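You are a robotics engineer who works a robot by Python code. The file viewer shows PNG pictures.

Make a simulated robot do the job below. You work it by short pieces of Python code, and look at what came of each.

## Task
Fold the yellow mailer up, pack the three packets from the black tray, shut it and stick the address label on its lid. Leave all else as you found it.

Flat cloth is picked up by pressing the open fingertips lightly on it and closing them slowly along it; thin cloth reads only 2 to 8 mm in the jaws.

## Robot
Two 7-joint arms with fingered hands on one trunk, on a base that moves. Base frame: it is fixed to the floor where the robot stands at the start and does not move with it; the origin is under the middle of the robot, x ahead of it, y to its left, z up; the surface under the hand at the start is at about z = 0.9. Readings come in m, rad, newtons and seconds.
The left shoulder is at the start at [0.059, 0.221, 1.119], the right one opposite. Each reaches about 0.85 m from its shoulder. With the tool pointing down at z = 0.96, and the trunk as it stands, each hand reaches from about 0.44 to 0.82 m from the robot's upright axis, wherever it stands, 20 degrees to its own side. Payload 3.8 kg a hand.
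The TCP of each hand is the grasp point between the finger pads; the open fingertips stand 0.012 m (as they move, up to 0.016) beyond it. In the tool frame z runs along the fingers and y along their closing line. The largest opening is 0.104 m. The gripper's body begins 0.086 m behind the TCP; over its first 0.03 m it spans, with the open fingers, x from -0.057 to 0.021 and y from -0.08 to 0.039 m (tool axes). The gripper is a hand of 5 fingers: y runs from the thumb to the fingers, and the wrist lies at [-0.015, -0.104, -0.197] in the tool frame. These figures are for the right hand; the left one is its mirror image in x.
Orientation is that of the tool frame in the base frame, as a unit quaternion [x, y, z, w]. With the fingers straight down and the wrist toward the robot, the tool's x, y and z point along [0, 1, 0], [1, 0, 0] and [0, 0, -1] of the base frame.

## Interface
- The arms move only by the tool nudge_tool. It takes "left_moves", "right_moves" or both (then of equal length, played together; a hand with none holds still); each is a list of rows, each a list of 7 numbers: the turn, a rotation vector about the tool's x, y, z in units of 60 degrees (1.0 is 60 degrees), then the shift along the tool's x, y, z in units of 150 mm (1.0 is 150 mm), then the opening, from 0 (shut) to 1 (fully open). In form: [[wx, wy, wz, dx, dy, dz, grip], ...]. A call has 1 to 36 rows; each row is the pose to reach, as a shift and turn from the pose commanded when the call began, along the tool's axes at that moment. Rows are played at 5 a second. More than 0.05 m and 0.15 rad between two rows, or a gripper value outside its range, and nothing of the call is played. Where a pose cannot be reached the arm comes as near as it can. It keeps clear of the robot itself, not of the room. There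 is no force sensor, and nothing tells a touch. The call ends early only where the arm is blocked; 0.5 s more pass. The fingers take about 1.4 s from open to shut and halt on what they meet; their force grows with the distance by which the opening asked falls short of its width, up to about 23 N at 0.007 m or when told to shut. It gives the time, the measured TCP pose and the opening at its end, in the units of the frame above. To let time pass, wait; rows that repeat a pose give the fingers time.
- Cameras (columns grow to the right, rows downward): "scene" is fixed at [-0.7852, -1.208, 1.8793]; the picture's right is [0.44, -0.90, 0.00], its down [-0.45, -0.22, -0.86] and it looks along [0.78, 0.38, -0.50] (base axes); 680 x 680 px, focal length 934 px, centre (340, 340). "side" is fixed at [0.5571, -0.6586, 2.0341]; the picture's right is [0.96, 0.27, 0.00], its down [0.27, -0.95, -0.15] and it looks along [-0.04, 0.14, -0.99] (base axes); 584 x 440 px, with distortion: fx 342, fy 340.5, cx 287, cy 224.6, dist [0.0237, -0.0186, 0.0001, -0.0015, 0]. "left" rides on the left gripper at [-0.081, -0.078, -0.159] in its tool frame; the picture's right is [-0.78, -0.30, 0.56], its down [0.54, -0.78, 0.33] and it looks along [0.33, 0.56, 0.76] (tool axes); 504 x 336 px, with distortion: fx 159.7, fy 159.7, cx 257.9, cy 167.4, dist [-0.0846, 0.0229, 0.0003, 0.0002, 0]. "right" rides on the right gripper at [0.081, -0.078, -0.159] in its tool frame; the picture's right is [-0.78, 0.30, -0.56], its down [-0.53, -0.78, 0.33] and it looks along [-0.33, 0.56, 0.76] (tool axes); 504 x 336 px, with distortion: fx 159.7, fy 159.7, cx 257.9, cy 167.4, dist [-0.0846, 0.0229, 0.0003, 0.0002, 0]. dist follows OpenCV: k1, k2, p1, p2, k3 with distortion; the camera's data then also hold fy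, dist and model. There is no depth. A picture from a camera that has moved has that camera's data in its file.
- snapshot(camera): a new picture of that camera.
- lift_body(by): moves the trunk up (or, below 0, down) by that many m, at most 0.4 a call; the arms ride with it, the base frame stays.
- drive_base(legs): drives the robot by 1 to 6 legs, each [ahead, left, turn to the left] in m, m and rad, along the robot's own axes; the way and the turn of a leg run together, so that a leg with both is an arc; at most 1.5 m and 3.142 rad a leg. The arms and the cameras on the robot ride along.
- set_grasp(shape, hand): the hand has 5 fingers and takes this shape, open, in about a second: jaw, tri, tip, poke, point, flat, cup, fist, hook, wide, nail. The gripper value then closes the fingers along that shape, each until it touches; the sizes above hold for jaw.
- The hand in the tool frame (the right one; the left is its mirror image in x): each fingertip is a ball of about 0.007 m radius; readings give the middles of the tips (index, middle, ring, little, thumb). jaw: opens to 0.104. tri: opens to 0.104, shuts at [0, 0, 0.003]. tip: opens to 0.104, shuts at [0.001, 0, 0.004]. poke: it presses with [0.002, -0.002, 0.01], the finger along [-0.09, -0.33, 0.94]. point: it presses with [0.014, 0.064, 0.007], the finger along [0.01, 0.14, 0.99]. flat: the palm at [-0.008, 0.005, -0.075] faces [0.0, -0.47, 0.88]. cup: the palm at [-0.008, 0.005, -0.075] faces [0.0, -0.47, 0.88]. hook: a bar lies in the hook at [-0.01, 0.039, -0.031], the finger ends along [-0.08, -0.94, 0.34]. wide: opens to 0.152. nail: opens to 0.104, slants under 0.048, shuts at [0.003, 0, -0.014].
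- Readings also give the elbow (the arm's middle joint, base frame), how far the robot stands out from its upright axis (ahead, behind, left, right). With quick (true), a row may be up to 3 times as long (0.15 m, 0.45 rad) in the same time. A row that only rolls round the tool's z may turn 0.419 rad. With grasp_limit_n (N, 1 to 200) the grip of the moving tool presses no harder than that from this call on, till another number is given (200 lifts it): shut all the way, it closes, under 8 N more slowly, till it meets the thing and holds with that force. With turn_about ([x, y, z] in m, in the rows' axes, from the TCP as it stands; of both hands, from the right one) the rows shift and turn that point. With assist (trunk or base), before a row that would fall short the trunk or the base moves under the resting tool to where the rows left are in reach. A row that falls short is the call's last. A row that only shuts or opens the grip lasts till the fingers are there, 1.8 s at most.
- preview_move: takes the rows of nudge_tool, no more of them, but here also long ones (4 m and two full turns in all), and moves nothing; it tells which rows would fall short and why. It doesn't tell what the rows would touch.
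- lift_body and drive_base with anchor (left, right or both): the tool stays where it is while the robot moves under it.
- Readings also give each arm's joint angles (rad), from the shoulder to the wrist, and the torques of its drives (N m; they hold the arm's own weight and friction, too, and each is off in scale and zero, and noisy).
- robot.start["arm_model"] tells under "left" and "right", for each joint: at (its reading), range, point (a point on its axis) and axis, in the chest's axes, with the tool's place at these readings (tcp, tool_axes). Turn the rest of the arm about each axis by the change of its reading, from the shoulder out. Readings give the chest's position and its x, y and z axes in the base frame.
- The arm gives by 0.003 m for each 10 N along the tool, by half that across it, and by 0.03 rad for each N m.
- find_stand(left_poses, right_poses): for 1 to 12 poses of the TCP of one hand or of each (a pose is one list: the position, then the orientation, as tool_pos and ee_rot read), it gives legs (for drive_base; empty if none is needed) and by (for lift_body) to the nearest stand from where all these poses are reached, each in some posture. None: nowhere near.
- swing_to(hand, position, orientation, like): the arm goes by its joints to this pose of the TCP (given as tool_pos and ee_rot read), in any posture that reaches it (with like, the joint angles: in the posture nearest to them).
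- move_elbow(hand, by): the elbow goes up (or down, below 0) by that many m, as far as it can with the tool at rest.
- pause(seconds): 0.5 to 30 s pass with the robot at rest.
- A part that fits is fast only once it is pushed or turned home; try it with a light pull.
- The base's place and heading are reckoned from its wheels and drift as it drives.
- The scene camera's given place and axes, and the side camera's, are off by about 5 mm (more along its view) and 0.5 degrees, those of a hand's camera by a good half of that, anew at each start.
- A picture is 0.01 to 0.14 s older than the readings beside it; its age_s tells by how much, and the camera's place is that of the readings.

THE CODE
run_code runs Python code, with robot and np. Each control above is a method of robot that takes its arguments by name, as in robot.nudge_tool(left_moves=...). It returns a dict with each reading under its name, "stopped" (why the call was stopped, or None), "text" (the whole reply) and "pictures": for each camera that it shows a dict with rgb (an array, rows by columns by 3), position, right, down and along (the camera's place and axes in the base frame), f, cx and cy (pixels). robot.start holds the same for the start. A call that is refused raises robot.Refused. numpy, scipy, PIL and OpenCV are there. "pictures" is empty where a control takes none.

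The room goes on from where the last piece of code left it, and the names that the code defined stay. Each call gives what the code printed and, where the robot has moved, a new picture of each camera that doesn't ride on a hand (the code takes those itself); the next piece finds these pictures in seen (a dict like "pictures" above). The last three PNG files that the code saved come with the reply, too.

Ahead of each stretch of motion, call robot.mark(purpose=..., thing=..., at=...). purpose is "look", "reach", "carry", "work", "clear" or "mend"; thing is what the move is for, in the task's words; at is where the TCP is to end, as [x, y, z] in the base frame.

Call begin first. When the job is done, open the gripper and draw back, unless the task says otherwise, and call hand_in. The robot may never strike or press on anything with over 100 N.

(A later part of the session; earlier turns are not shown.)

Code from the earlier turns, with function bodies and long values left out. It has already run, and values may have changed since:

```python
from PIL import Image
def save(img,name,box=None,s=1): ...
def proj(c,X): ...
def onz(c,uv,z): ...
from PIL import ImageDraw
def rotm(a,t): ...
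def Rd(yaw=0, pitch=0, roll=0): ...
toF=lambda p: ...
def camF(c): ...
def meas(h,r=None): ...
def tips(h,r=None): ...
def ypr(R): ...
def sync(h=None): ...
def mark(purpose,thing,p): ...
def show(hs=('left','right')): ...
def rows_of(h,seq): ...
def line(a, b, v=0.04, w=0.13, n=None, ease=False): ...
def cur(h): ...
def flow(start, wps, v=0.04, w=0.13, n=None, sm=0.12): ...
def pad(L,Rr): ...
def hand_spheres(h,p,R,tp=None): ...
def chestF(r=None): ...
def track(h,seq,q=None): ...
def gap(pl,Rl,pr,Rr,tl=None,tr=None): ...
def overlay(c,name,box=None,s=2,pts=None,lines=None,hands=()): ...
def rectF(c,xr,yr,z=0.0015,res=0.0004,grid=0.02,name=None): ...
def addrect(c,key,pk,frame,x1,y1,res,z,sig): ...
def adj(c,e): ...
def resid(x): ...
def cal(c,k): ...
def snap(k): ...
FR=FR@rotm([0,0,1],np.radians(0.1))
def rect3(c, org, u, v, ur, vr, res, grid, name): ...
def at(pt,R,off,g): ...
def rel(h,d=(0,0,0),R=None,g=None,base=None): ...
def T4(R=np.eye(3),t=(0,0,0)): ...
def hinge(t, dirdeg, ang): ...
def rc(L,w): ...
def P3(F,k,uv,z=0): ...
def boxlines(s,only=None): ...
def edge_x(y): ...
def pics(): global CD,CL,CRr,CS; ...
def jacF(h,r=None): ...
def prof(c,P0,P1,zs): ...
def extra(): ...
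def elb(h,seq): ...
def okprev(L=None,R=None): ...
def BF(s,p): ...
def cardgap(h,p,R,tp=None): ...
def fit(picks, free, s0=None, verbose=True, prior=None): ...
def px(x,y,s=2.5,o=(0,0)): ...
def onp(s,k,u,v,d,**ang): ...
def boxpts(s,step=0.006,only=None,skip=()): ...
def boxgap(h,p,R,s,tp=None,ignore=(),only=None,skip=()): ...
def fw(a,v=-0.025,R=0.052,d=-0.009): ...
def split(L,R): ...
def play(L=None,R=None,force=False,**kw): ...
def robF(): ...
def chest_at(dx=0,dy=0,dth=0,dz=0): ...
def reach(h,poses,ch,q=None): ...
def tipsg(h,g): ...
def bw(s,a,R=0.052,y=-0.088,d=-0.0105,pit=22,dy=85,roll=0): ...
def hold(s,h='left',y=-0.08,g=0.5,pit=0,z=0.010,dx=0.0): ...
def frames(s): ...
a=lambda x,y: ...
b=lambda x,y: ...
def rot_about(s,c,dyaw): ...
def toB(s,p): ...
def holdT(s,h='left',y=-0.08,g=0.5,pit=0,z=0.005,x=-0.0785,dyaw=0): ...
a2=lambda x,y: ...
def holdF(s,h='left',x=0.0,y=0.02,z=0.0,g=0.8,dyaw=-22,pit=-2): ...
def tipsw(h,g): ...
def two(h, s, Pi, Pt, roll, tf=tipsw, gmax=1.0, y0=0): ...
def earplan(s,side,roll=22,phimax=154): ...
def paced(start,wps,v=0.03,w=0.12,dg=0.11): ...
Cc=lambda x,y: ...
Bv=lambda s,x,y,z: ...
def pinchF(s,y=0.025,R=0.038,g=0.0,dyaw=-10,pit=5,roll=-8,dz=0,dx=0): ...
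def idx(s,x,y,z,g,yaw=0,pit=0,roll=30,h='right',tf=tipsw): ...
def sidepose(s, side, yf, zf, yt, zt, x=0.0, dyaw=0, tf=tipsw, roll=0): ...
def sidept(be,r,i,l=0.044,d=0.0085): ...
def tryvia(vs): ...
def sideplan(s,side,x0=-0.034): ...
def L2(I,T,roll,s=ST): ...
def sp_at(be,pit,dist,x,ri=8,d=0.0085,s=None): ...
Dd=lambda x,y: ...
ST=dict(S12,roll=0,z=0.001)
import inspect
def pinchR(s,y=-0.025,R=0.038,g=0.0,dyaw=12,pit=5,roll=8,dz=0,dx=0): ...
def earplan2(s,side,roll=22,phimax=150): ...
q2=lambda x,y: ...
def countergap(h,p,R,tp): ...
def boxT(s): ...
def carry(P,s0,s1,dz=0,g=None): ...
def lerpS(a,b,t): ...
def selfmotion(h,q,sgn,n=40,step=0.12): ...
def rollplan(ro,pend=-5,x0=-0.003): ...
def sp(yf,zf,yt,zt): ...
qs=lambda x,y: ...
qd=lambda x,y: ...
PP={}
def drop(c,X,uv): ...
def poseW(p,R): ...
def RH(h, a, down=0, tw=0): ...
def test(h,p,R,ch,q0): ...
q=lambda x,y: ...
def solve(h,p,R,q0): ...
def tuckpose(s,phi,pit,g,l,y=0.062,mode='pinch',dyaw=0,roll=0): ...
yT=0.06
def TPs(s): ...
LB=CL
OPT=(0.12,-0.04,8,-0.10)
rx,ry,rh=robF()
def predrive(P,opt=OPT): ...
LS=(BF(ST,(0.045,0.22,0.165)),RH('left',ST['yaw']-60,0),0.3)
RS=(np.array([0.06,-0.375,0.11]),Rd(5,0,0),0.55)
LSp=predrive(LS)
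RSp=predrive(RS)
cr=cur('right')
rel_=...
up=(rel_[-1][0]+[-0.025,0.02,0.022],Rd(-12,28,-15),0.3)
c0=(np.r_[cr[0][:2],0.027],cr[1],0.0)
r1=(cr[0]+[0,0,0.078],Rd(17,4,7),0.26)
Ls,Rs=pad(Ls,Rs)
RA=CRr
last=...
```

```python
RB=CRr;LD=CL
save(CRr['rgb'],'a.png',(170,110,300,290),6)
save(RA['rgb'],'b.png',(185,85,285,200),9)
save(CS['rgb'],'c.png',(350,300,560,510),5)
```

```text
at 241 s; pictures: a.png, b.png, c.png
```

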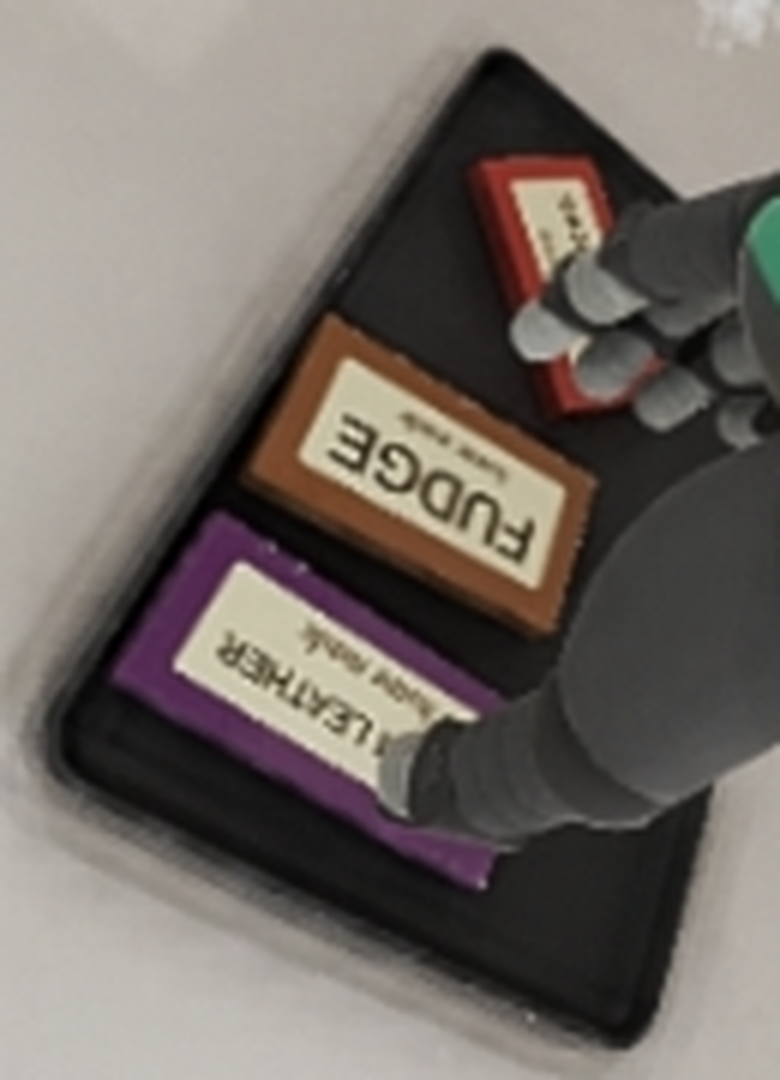

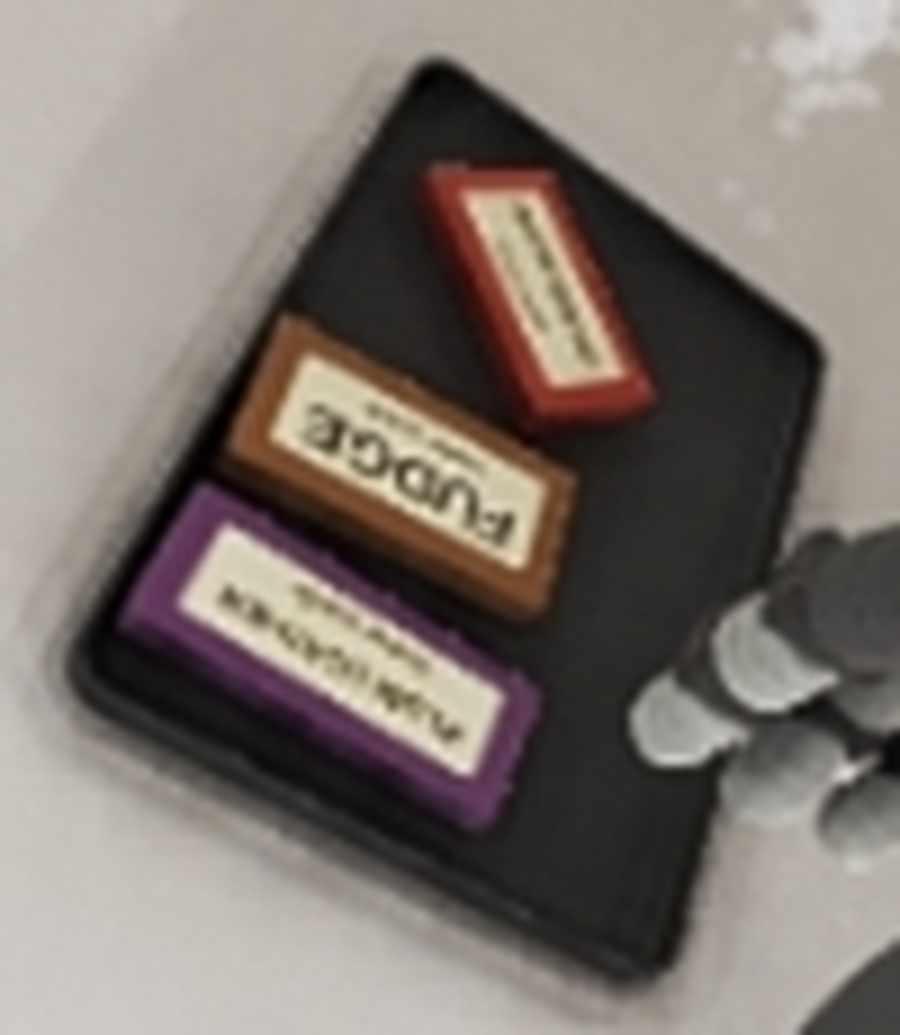

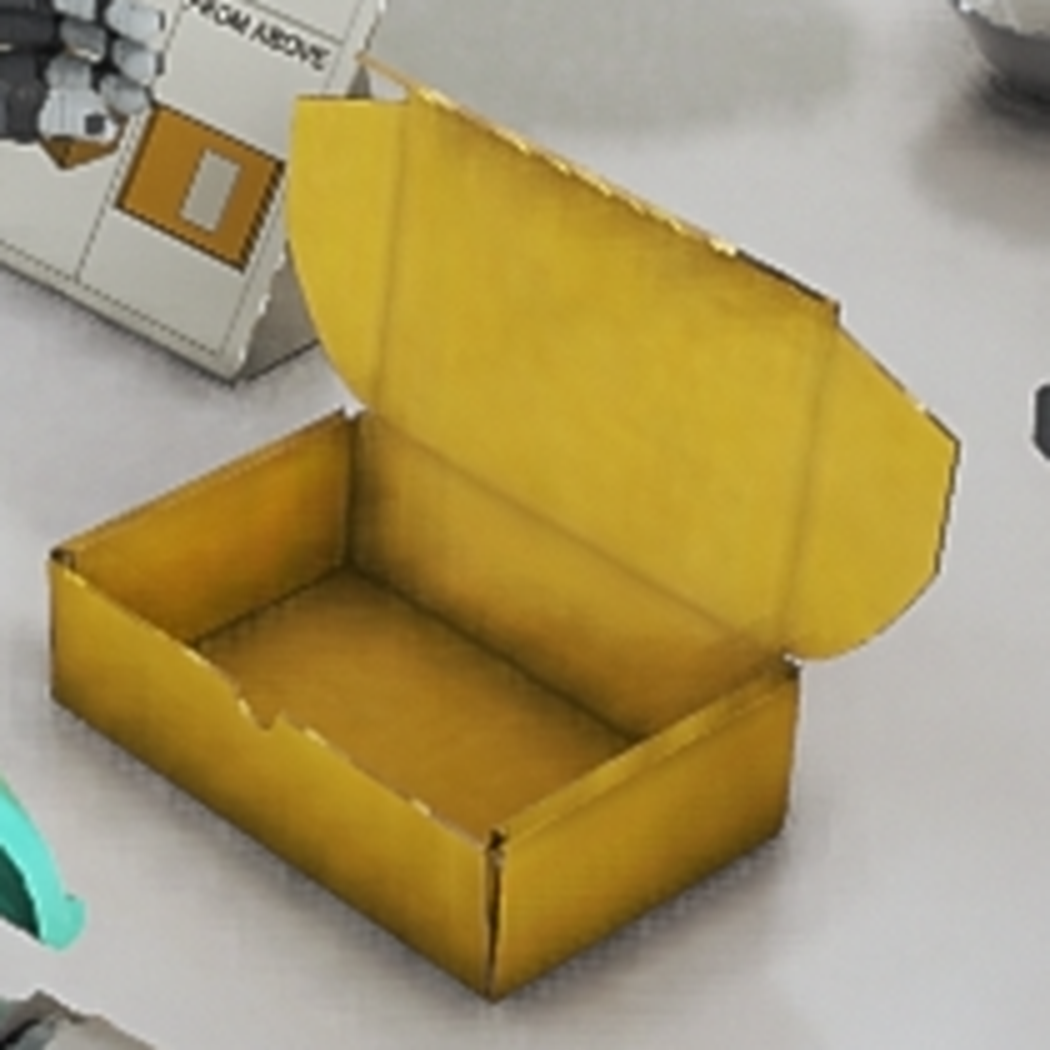

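```python
qa=lambda x,y:px(x,y,9,(185,85));qb=lambda x,y:px(x,y,6,(170,110))
ra,rb=camF(RA),camF(RB)
A_=dict(lA=(178,603),lB=(225,520),lC=(505,690),lD=(470,779),fA=(268,441),fB=(307,352),fC=(550,483),fD=(524,570))
B_=dict(lA=(170,668),lB=(237,560),fA=(297,460),fB=(343,357),fC=(567,490),fD=(535,590))
for k in A_:
    z=0.016;a_=onz(ra,np.array(qa(*A_[k])),z);print(k,PP[k].round(4) if k in PP else '', 'RA',a_.round(4),'RB',onz(rb,np.array(qb(*B_[k])),z).round(4) if k in B_ else '')
for z in(0.016,0.02):
    print('red',z,[onz(ra,np.array(qa(*p)),z)[:2].round(4) for p in((428,165),(550,172),(657,402),(537,418))],[onz(rb,np.array(qb(*p)),z)[:2].round(4) for p in((482,158),(592,157),(563,412))])
    print(' lab',[onz(ra,np.array(qa(*p)),z)[:2].round(4) for p in((459,187),(537,190),(624,378),(552,387))],[onz(rb,np.array(qb(*p)),z)[:2].round(4) for p in((511,179),(579,179))])
q=lambda x,y:px(x,y,5,(350,300))
picks=[(CS,'base',(-0.0685,0.108),q(53,697)),(CS,'base',(-0.0695,-0.109),q(493,1002)),(CS,'base',(0.0695,-0.109),q(786,828)),(CS,'front',(0.0635,-0.1057),q(54,562)),(CS,'front',(0.0635,0.1057),q(486,845)),(CS,'dr',(0.054,0.108),q(959,442)),(CS,'dl',(0.054,-0.108),q(298,97)),(CS,'lid',(0.134,-0.097),q(836,306)),(CS,'back',(0.064,0.1057),q(355,417)),(CS,'base',(0.067,0.0995),q(346,566))]
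SF=fit(picks,['x','y','yaw','front','back','lid'])
picksH=[(LD,'dl',(0.054,-0.108),b(581,412)),(LD,'lid',(0.134,0.097),b(641,433)),(LD,'base',(0.067,-0.0995),b(582,596)),(LD,'sl',(0.0632,-0.0695),b(460,527)),(RB,'base',(0.0695,-0.109),b(156,236)),(RB,'dr',(0.054,0.06),b(187,125)),(RB,'sr',(0.0632,0.0695),b(116,161))]
SH=fit(picksH,['x','y','yaw'],s0=SF)
save(LB['rgb'],'a.png',(380,60,504,150),8)
```

```text
lA [ 0.022  -0.3444  0.0158] RA [ 0.0232 -0.347   0.016 ] RB [ 0.0195 -0.3502  0.016 ]
lB [ 0.0541 -0.345   0.0155] RA [ 0.0546 -0.3468  0.016 ] RB [ 0.0518 -0.3504  0.016 ]
lC [ 0.0532 -0.4406  0.0165] RA [ 0.0551 -0.4431  0.016 ] RB 
lD [ 0.0216 -0.4408  0.0163] RA [ 0.0215 -0.4432  0.016 ] RB 
fA [ 0.0877 -0.3428  0.0164] RA [ 0.0868 -0.346   0.016 ] RB [ 0.0854 -0.3499  0.016 ]
fB [ 0.1234 -0.3396  0.0166] RA [ 0.1245 -0.3426  0.016 ] RB [ 0.1219 -0.3451  0.016 ]
fC  RA [ 0.1361 -0.4311  0.016 ] RB [ 0.1322 -0.4341  0.016 ]
fD [ 0.0955 -0.4296  0.0168] RA [ 0.0987 -0.4342  0.016 ] RB [ 0.095  -0.4373  0.016 ]
red 0.016 [array([ 0.2287, -0.3448]), array([ 0.2668, -0.3839]), array([ 0.1987, -0.4565]), array([ 0.1574, -0.418 ])] [array([ 0.2253, -0.3486]), array([ 0.2664, -0.3865]), array([ 0.1569, -0.4209])]
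 lab [array([ 0.229 , -0.3578]), array([ 0.2537, -0.3827]), array([ 0.1988, -0.4414]), array([ 0.1737, -0.4184])] [array([ 0.2268, -0.3621]), array([ 0.2514, -0.386 ])]
red 0.02 [array([ 0.224 , -0.3447]), array([ 0.2616, -0.3833]), array([ 0.1944, -0.455 ]), array([ 0.1535, -0.417 ])] [array([ 0.2214, -0.3478]), array([ 0.2619, -0.3852]), array([ 0.1541, -0.4191])]
 lab [array([ 0.2244, -0.3575]), array([ 0.2487, -0.3821]), array([ 0.1944, -0.4401]), array([ 0.1696, -0.4174])] [array([ 0.2229, -0.3612]), array([ 0.2471, -0.3847])]
{'x': -0.0196, 'y': -0.0203, 'yaw': 2.1642, 'front': 85.6088, 'back': 86.3194, 'lid': -1.7214} res [0.5 0.4 0.9 1.1 0.7 0.6 0.5 0.6 1.7 0.5]
{'x': -0.0204, 'y': -0.0275, 'yaw': 2.8309} res [ 0.8  0.7  3.5 26.1  1.6  0.7  2.4]
at 241 s; pictures: a.png
```

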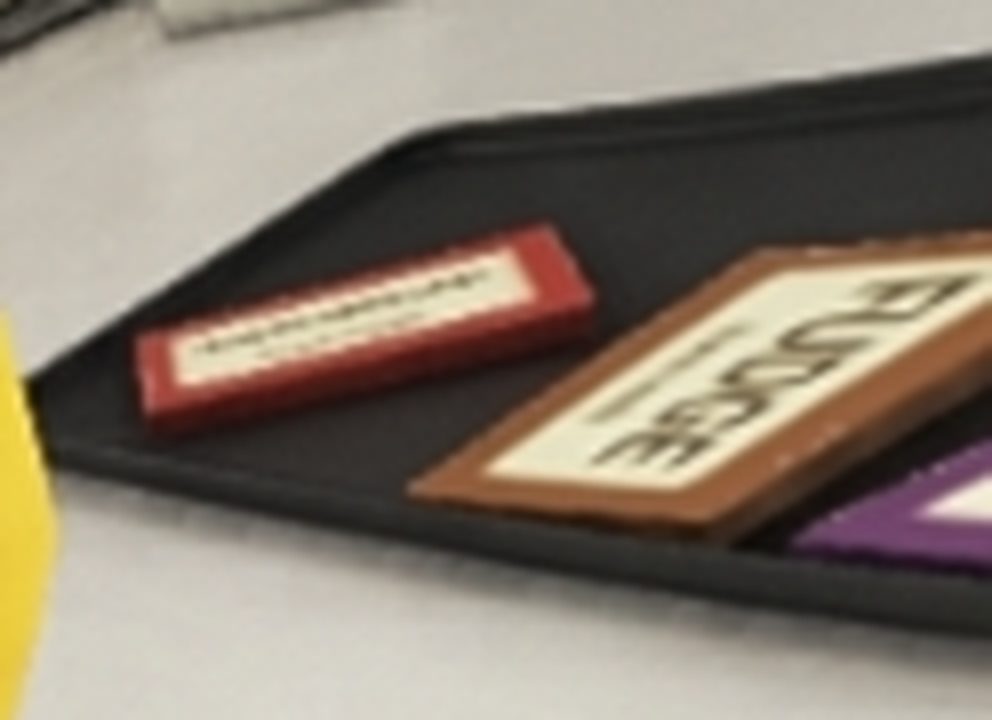

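```python
DRIFT=np.array([-0.0015,-0.0063,0])
_snap0=snap
def snap(k):
    c=_snap0(k)
    if k in('scene','side'):c=dict(c,position=np.asarray(c['position'])+FR@DRIFT)
    return c
pics()
ST.update(SF);ST['x']+=DRIFT[0];ST['y']+=DRIFT[1];ST['yaw']=2.4
p,R=meas('left')
cf=camF(CD)
n=560;res=0.0004
ys=np.linspace(-0.112,0.112,n);zs=np.linspace(-0.19,0.034,n)
Y,Z=np.meshgrid(ys,zs);X=p+Y[...,None]*R[:,1]+Z[...,None]*R[:,2]-0.003*R[:,0]
uv=proj(cf,X.reshape(-1,3)).reshape(n,n,2).astype(np.float32)
import cv2
im=Image.fromarray(cv2.remap(CD['rgb'],uv[...,0],uv[...,1],cv2.INTER_CUBIC)).resize((1120,1120),Image.LANCZOS);d=ImageDraw.Draw(im,'RGBA')
T=lambda y,z:((y+0.112)/0.224*1120,(z+0.19)/0.224*1120)
for v in np.arange(-0.1,0.11,0.02):d.line([T(v,-0.19),T(v,0.034)],fill=(0,0,255,70));d.text(T(v,0.028),'%.2f'%v,fill=(255,0,0))
for v in np.arange(-0.18,0.03,0.02):d.line([T(-0.112,v),T(0.112,v)],fill=(0,0,255,70));d.text(T(-0.11,v),'%.2f'%v,fill=(255,0,0))
C,rr=hand_spheres('left',np.zeros(3),np.eye(3),last['left_fingertips'])
for c,r in list(zip(C,rr))[5:17]+list(zip(C,rr))[35:]:
    u=T(c[1],c[2]);k=r/0.224*1120;d.ellipse([u[0]-k,u[1]-k,u[0]+k,u[1]+k],outline=(255,0,0,200))
im.save('a.png')
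for x in(-0.004,0,0.004):
  for w in(0.055,0.068):
    print(x,w,boxgap('right',BF(ST,(x,0,0.013)),Rd(ST['yaw'],0,0),ST,tipsw('right',w/0.152),only=('front',)),boxgap('right',BF(ST,(x,0,0.013)),Rd(ST['yaw'],0,0),ST,tipsw('right',w/0.152),only=('back','lid','tuck')))
```

```text
-0.004 0.055 (0.0052, 37, 'front') (0.0144, 19, 'back')
-0.004 0.068 (0.0018, 37, 'front') (0.0118, 19, 'back')
0 0.055 (0.0092, 37, 'front') (0.0105, 19, 'back')
0 0.068 (0.0057, 37, 'front') (0.0078, 19, 'back')
0.004 0.055 (0.0132, 37, 'front') (0.0066, 19, 'back')
0.004 0.068 (0.0097, 37, 'front') (0.0039, 19, 'back')
at 241 s; pictures: a.png
```

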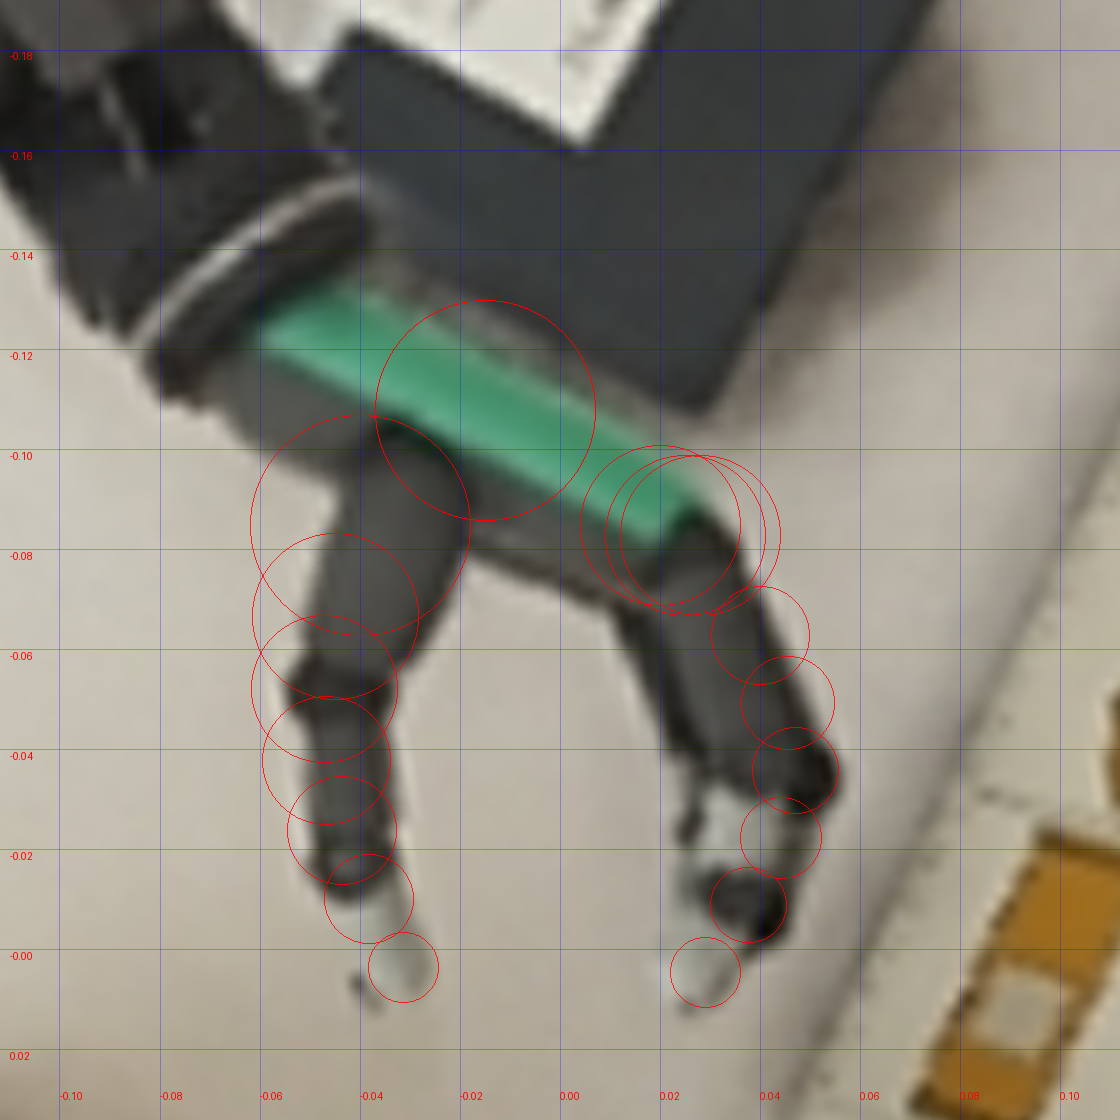

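```python
PK=dict(brown=(np.array([0.1086,-0.3916]),6.3,0.0575),purple=(np.array([0.0356,-0.3985]),0.0,0.049),red=(np.array([0.2105,-0.4035]),-43.2,0.055))
def grasp_pose(k,z=0.0145,extra_w=0.005,dx=0):
    c,yaw,w=PK[k];R=Rd(yaw,0,0)
    return(np.r_[c,z]+R@np.array([0.004,0.0005+dx,0]),R,(w+extra_w)/0.152)
G=grasp_pose('brown');cr=cur('right')
up=(G[0]+[0,0,0.04],G[1],G[2])
Rs=flow(cr,[up,(G[0]+[0,0,0.018],G[1],G[2])],v=0.03,sm=0.1)
mark('reach','brown fudge packet',G[0])
play(R=Rs);show(['right']);print(tips('right').round(4))
CRr=snap('right')
def pkl(k,z=0.016,L=0.108):
    c,yaw,w=PK[k];R=rotm([0,0,1],np.radians(yaw));return [np.r_[c,z]+R@np.array([a*w/2,b_*L/2,0]) for a,b_ in((1,1),(1,-1),(-1,-1),(-1,1),(1,1))]
overlay(CRr,'a.png',(170,100,330,290),6,lines=[pkl('brown'),pkl('purple',0.0155,0.119),pkl('red',0.0165,0.0995)],pts=[t-[0,0,t[2]-0.0155] for t in tips('right')])
```

```text
right p [ 0.1116 -0.388   0.032 ] ypr [6.4 0.1 0.1] w 0.0591 err [ 2.9 -0.5 -0.5] [ 0.1  -0.05  0.06]
   index [ 0.1483 -0.3781  0.0276] thumb [ 0.0786 -0.3915  0.0291] q [ 1.11  1.19 -0.83  1.51  1.18 -1.09  0.27] tau [12.04, 6.49, 8.1, 1.5, -0.31, 0.9, 0.09]
t 241.9 stopped None
[[ 0.1483 -0.3781  0.0276]
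 [ 0.151  -0.3955  0.0282]
 [ 0.154  -0.411   0.0322]
 [ 0.1571 -0.4248  0.0432]
 [ 0.0786 -0.3915  0.0291]]
at 242 s; pictures: scene, side, a.png
```

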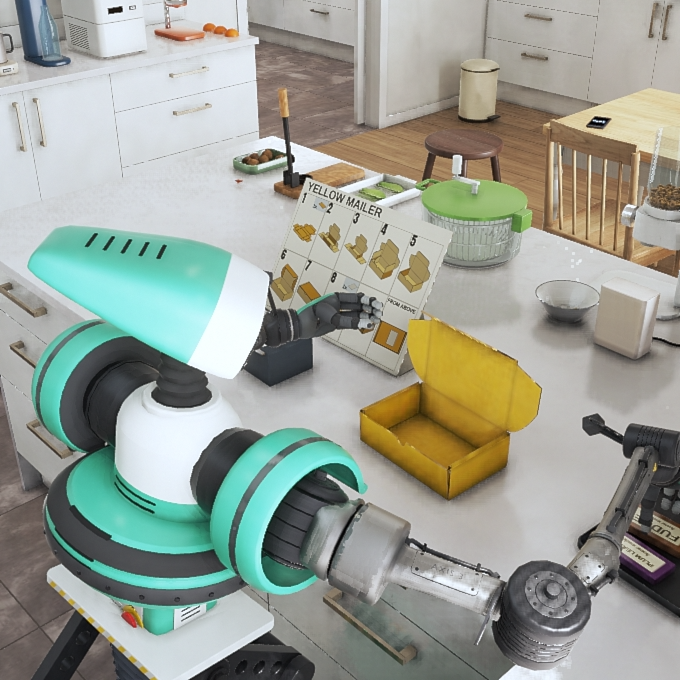

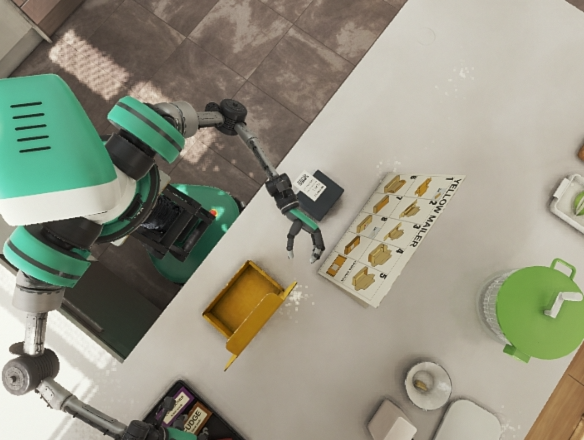

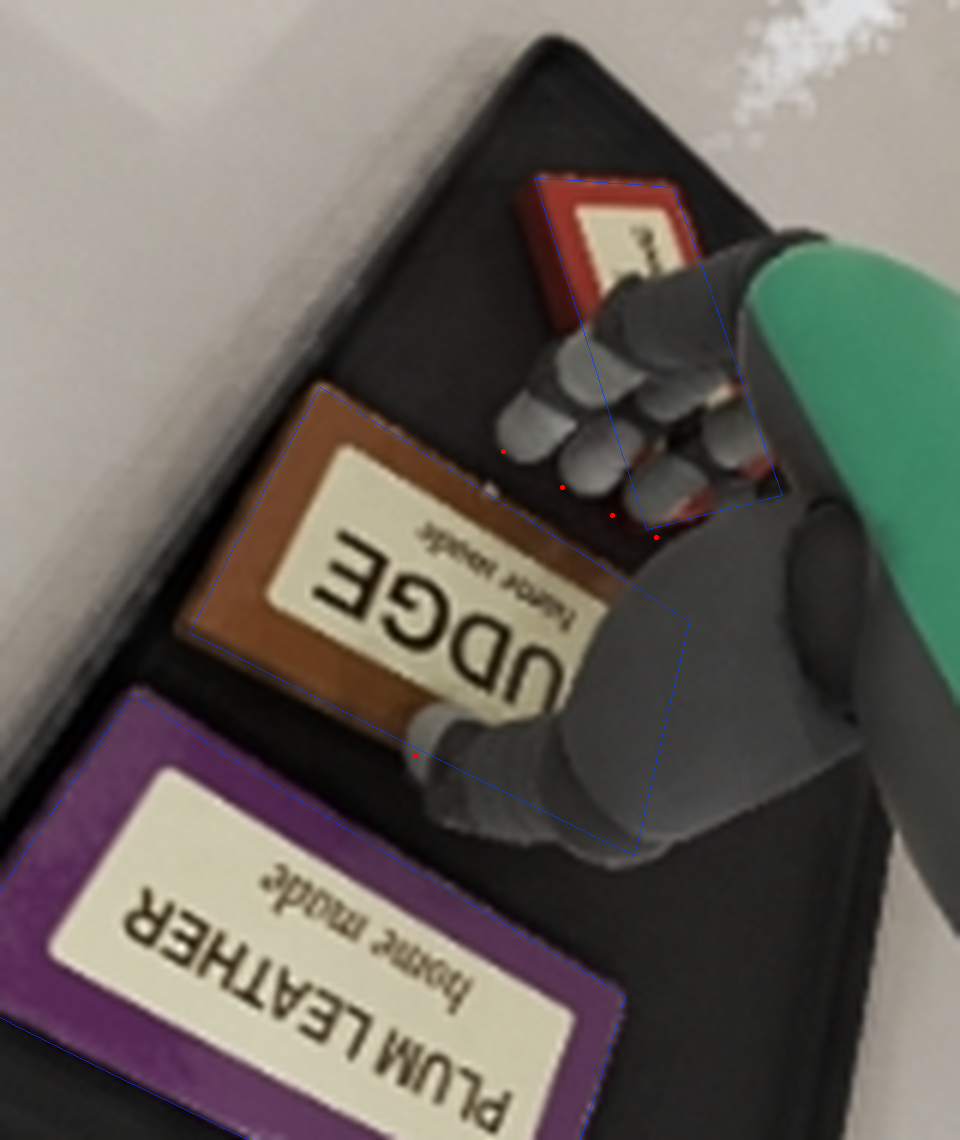

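```python
r=robot.snapshot(camera='right');print([k for k in r.keys()])
if 'right_fingertips' in r:print(r['right_fingertips'],r['right_gripper_width'],toF(r['right_tool_pos']))
print(last['right_fingertips'])
```

```text
['stopped', 'text', 'taken', 'pictures']
[[0.0058, 0.0376, 0.0045], [-0.0118, 0.0383, 0.0038], [-0.0275, 0.0396, -0.0002], [-0.0416, 0.0412, -0.0112], [0.0002, -0.0332, 0.0029]]
at 242 s; pictures: none, as the robot has not moved
```

```python
G=grasp_pose('brown');G=(G[0]+G[1]@np.array([0.012,0.001,0]),G[1],0.445)
print(G[0])
Rs=[(G[0]+[0,0,0.014],G[1],G[2]),(G[0]+[0,0,0.006],G[1],G[2]),G]
mark('reach','brown fudge packet',G[0])
play(R=Rs);show(['right']);print(tips('right').round(4))
CRr=snap('right')
overlay(CRr,'a.png',(170,100,330,290),6,lines=[pkl('brown'),pkl('purple',0.0155,0.119),pkl('red',0.0165,0.0995)],pts=list(tips('right')))
```

```text
[ 0.1083 -0.3755  0.0145]
right p [ 0.1105 -0.3755  0.0144] ypr [6.3 0.2 0.1] w 0.0701 err [ 2.2  0.  -0.1] [ 0.15 -0.21 -0.01]
   index [ 0.1509 -0.3649  0.0105] thumb [ 0.0694 -0.3801  0.0109] q [ 1.08  1.18 -0.84  1.53  1.15 -1.06  0.31] tau [11.25, 5.31, 6.74, 0.8, -0.14, 0.32, 0.0]
t 243.1 stopped None
[[ 0.1509 -0.3649  0.0105]
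 [ 0.1522 -0.382   0.0108]
 [ 0.1543 -0.3984  0.0146]
 [ 0.1581 -0.4132  0.0256]
 [ 0.0694 -0.3801  0.0109]]
at 243 s; pictures: scene, side, a.png
```

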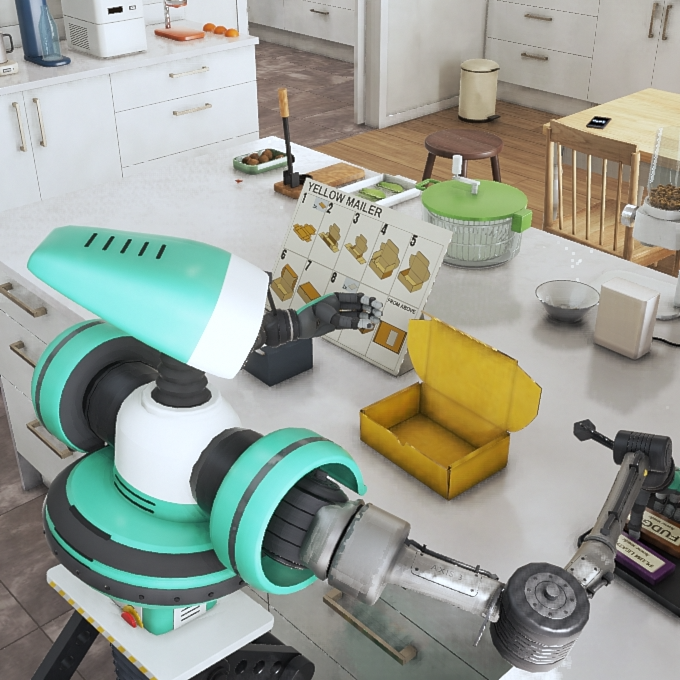

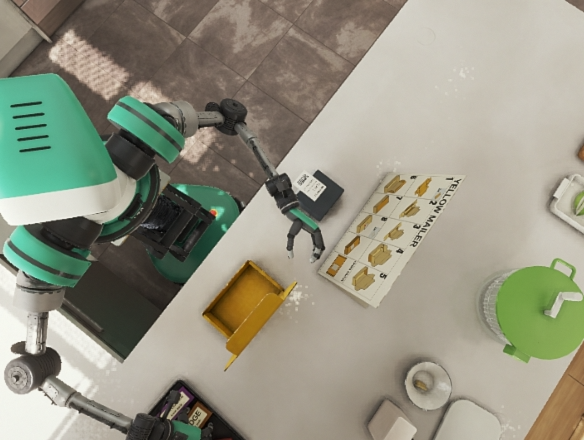

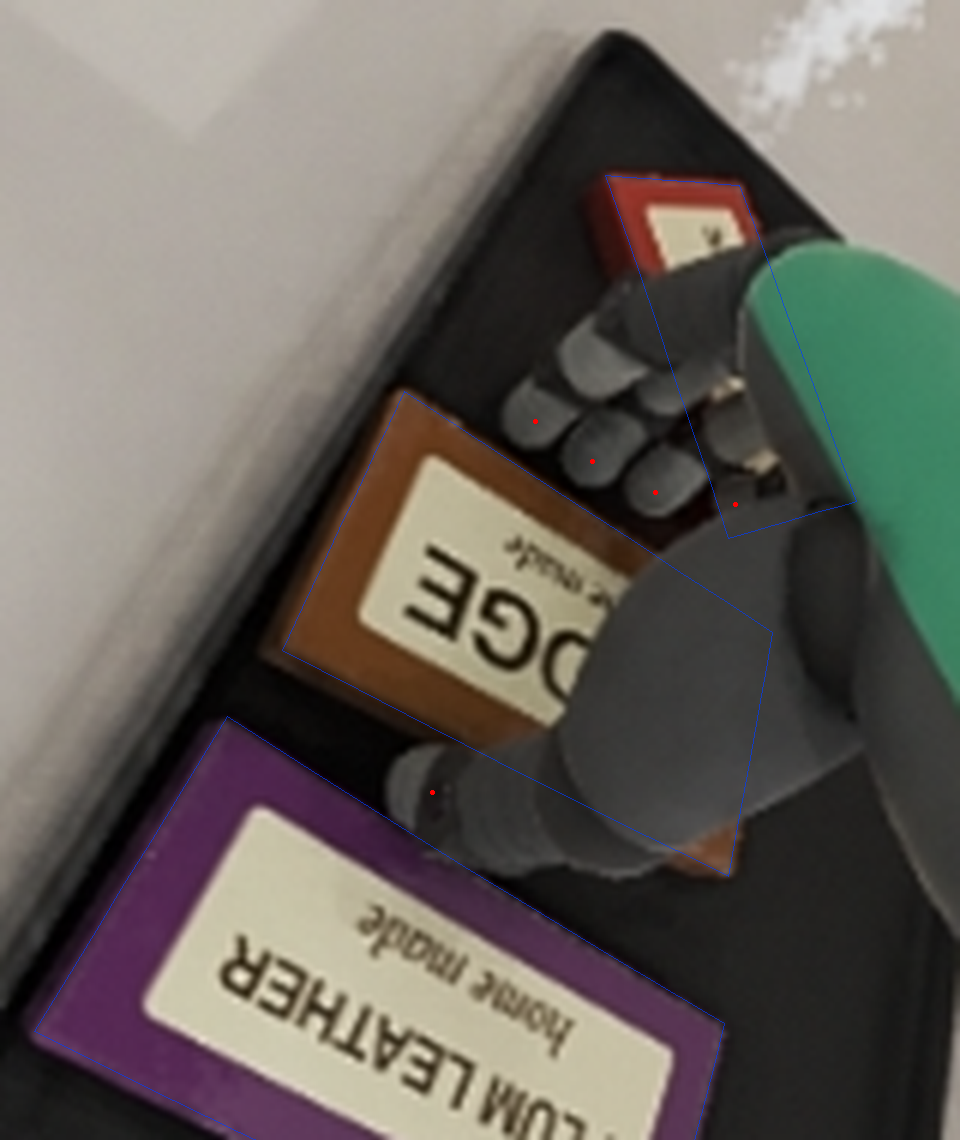

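```python
cr=cur('right')
mark('reach','brown fudge packet',cr[0])
play(R=[(cr[0],cr[1],0.0)],grasp_limit_n=12);show(['right']);print(last['right_fingertips'])
if 0.045<last['right_gripper_width']<0.066:
    c=cur('right');mark('carry','brown fudge packet',BF(ST,(0,0.01,0.013)))
    play(R=[(c[0]+[0,0,0.010],c[1],0.0),(c[0]+[-0.004,0.002,0.032],c[1],0.0)]);show(['right'])
CRr=snap('right')
overlay(CRr,'a.png',(170,100,330,290),6,lines=[pkl('purple',0.0155,0.119),pkl('red',0.0165,0.0995)],pts=list(tips('right')))
```

```text
right p [ 0.1105 -0.3757  0.0145] ypr [6.4 0.1 0.1] w 0.0527 err [ 2.2 -0.2 -0. ] [ 0.1  -0.05  0.06]
   index [ 0.1441 -0.3658  0.0108] thumb [ 0.0766 -0.3792  0.012 ] q [ 1.08  1.18 -0.84  1.53  1.15 -1.06  0.31] tau [10.4, 6.39, 6.8, 1.44, -0.17, 0.5, 0.1]
t 243.8 stopped None
[[0.0062, 0.0345, 0.0037], [-0.0113, 0.0344, 0.004], [-0.0282, 0.0342, 0.0013], [-0.0422, 0.0311, -0.0118], [0.0003, -0.0341, 0.0025]]
right p [ 0.1067 -0.3734  0.0441] ypr [6.3 0.2 0.1] w 0.052 err [ 2.3  0.1 -2.4] [ 0.15 -0.21 -0.01]
   index [ 0.1403 -0.3634  0.0405] thumb [ 0.0727 -0.3768  0.0415] q [ 1.12  1.19 -0.81  1.56  1.17 -1.14  0.32] tau [13.31, 6.23, 8.63, 1.29, -0.19, 0.87, 0.0]
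t 244.9 stopped None
at 245 s; pictures: scene, side, a.png
```

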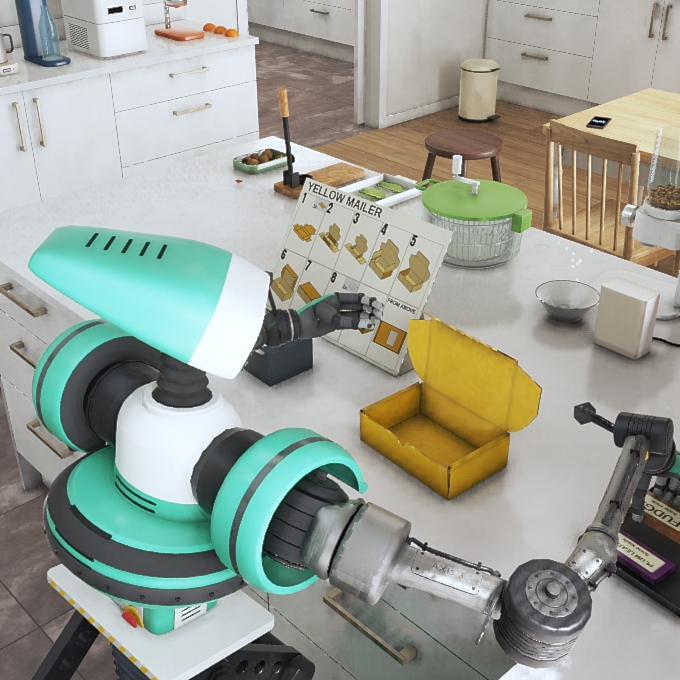

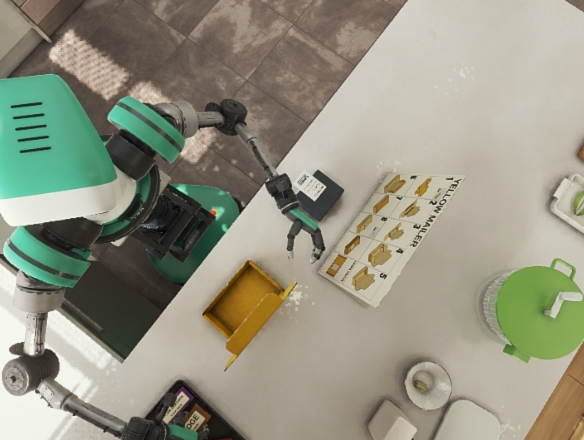

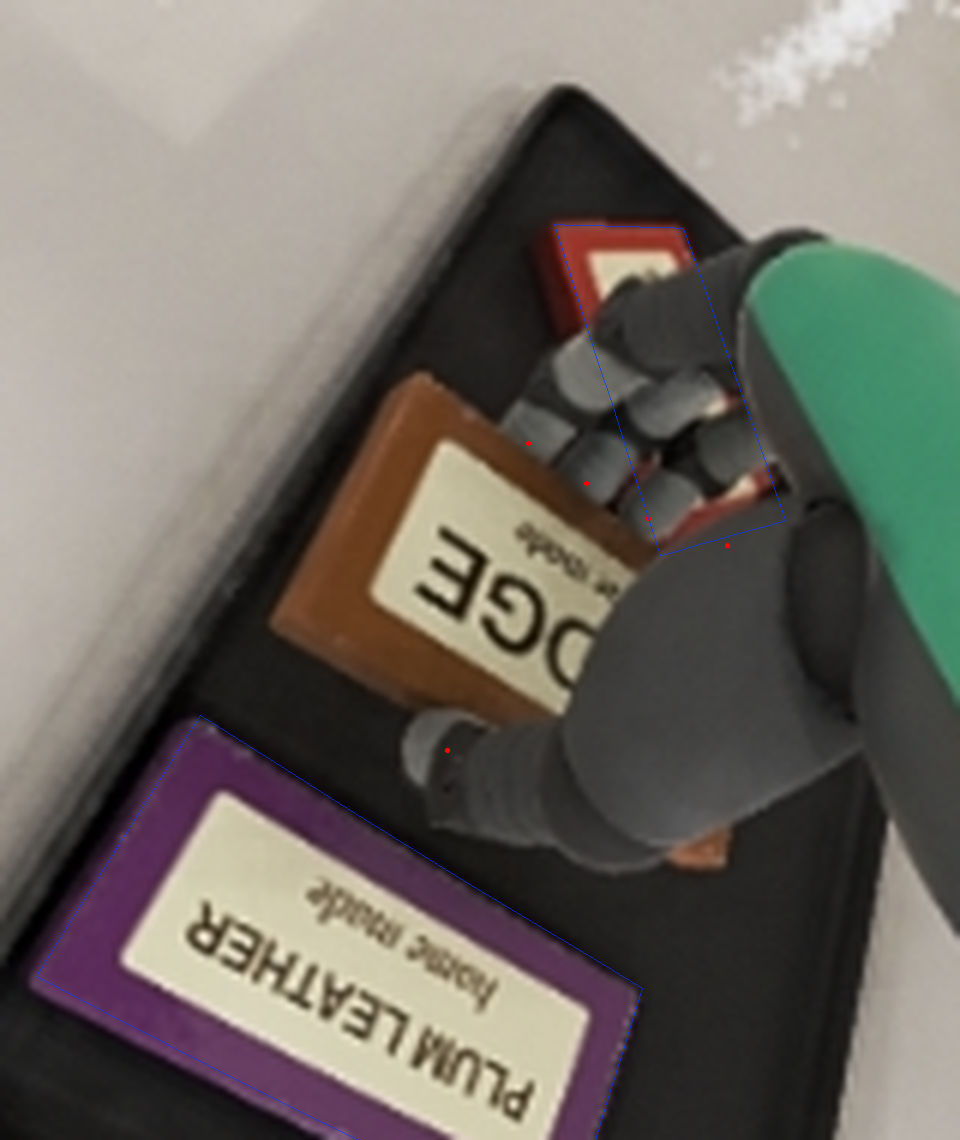

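```python
def carry_path(c,zp,yoff,g=0.0,xb=-0.002,first=None):
    Rb=Rd(ST['yaw'],0,0)
    w=[first or (c[0]+[-0.045,0.05,0.05],c[1],g),(BF(ST,(-0.018,-0.16,0.116)),Rb,g),(BF(ST,(xb-0.002,yoff-0.004,0.108)),Rb,g),(BF(ST,(xb,yoff,zp+0.012)),Rb,g)]
    return flow(c,w,v=0.042,w=0.13,sm=0.08)+[(BF(ST,(xb,yoff,zp+0.003)),Rb,g),(BF(ST,(xb,yoff,zp)),Rb,g)]
def pkgap(P,L,w,xo,s):
    X,lab=boxpts(s);Xt=(X-P[0])@P[1]
    d=np.maximum(np.abs(Xt-[xo,0,0.006])-[L/2,w/2,0.009],0);d=np.linalg.norm(d,axis=1);i=d.argmin();return round(float(d[i]),4),lab[i]
Rs=carry_path(cur('right'),0.013,0.012)
for P in Rs:print(toB(ST,P[0]).round(3),boxgap('right',P[0],P[1],ST),pkgap(P,0.108,0.058,-0.016,ST),gap(*meas('left'),P[0],P[1]))
print(elb('right',Rs))
```

```text
[ 0.105 -0.345  0.053] (0.1157, 3, 'dr') (0.1711, 'dr') (0.4365, (40, 3))
[ 0.088 -0.325  0.073] (0.117, 3, 'dr') (0.1441, 'dr') (0.4199, (40, 3))
[ 0.067 -0.297  0.092] (0.1209, 7, 'dr') (0.1104, 'dr') (0.3977, (40, 3))
[ 0.046 -0.264  0.102] (0.0896, 7, 'dr') (0.0762, 'dr') (0.3699, (40, 3))
[ 0.024 -0.229  0.106] (0.0588, 12, 'dr') (0.0498, 'dr') (0.3408, (40, 3))
[ 0.002 -0.193  0.111] (0.0348, 13, 'dr') (0.0488, 'dr') (0.3144, (40, 3))
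[-0.012 -0.157  0.114] (0.0337, 13, 'dr') (0.0356, 'rr') (0.2871, (40, 3))
[-0.014 -0.117  0.114] (0.0326, 19, 'dr') (0.0335, 'rr') (0.2542, (39, 3))
[-0.011 -0.076  0.112] (0.0267, 8, 'tuck') (0.0316, 'rr') (0.2186, (39, 3))
[-0.008 -0.035  0.11 ] (0.0255, 19, 'lid') (0.0296, 'rr') (0.1847, (38, 3))
[-0.005 -0.002  0.099] (0.0216, 19, 'lid') (0.0337, 'ir') (0.1541, (38, 3))
[-0.003  0.01   0.069] (0.0172, 19, 'lid') (0.0392, 'ir') (0.1299, (38, 3))
[-0.002  0.011  0.037] (0.0105, 37, 'front') (0.0217, 'base') (0.1174, (38, 3))
[-0.002  0.012  0.025] (0.0082, 37, 'front') (0.0102, 'base') (0.1143, (38, 3))
[-0.002  0.012  0.016] (0.0039, 22, 'base') (0.0012, 'base') (0.113, (38, 3))
[-0.002  0.012  0.013] (0.0009, 22, 'base') (0.0, 'base') (0.1127, (38, 3))
('ikerr 0.0002', 'elbow', array([-0.2  , -0.346,  0.136]), 'q4', np.float64(1.6), np.float64(2.19), 'q6', np.float64(-1.81))
at 245 s; pictures: none, as the robot has not moved
```

```python
mark('carry','brown fudge packet',Rs[-1][0])
play(R=Rs);show(['right','left']);print(toF(np.array(last['right_elbow'])))
pics()
overlay(CRr,'a.png',(140,60,380,300),4.5,lines=boxlines(ST))
overlay(CS,'b.png',(340,290,560,510),4,lines=boxlines(ST))
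```

```text
right p [-0.0205 -0.0141  0.0135] ypr [2.6 0.2 0. ] w 0.0515 err [3.1 0.6 0.5] [ 0.04 -0.16  0.17]
   index [ 0.0137 -0.0063  0.0099] thumb [-0.0549 -0.0168  0.0104] q [ 1.26  0.54 -1.19  1.94  0.61 -1.66  1.26] tau [12.53, 0.34, 6.04, 1.96, -0.31, 0.11, 0.06]
left p [0.0212 0.1916 0.1649] ypr [-49.6  81.4 -89.7] w 0.045 err [ 0.7  0.8 -2.4] [0.02 0.08 0.05]
   index [0.0482 0.2031 0.1715] thumb [-0.0036  0.1722  0.1646] q [ 0.38  0.77 -0.2   2.03  0.92 -0.39  1.53] tau [9.43, 6.04, 5.35, 5.02, -0.01, 1.21, -0.07]
t 248.4 stopped None
[-0.2005 -0.3465  0.1381]
at 248 s; pictures: scene, side, a.png, b.png
```

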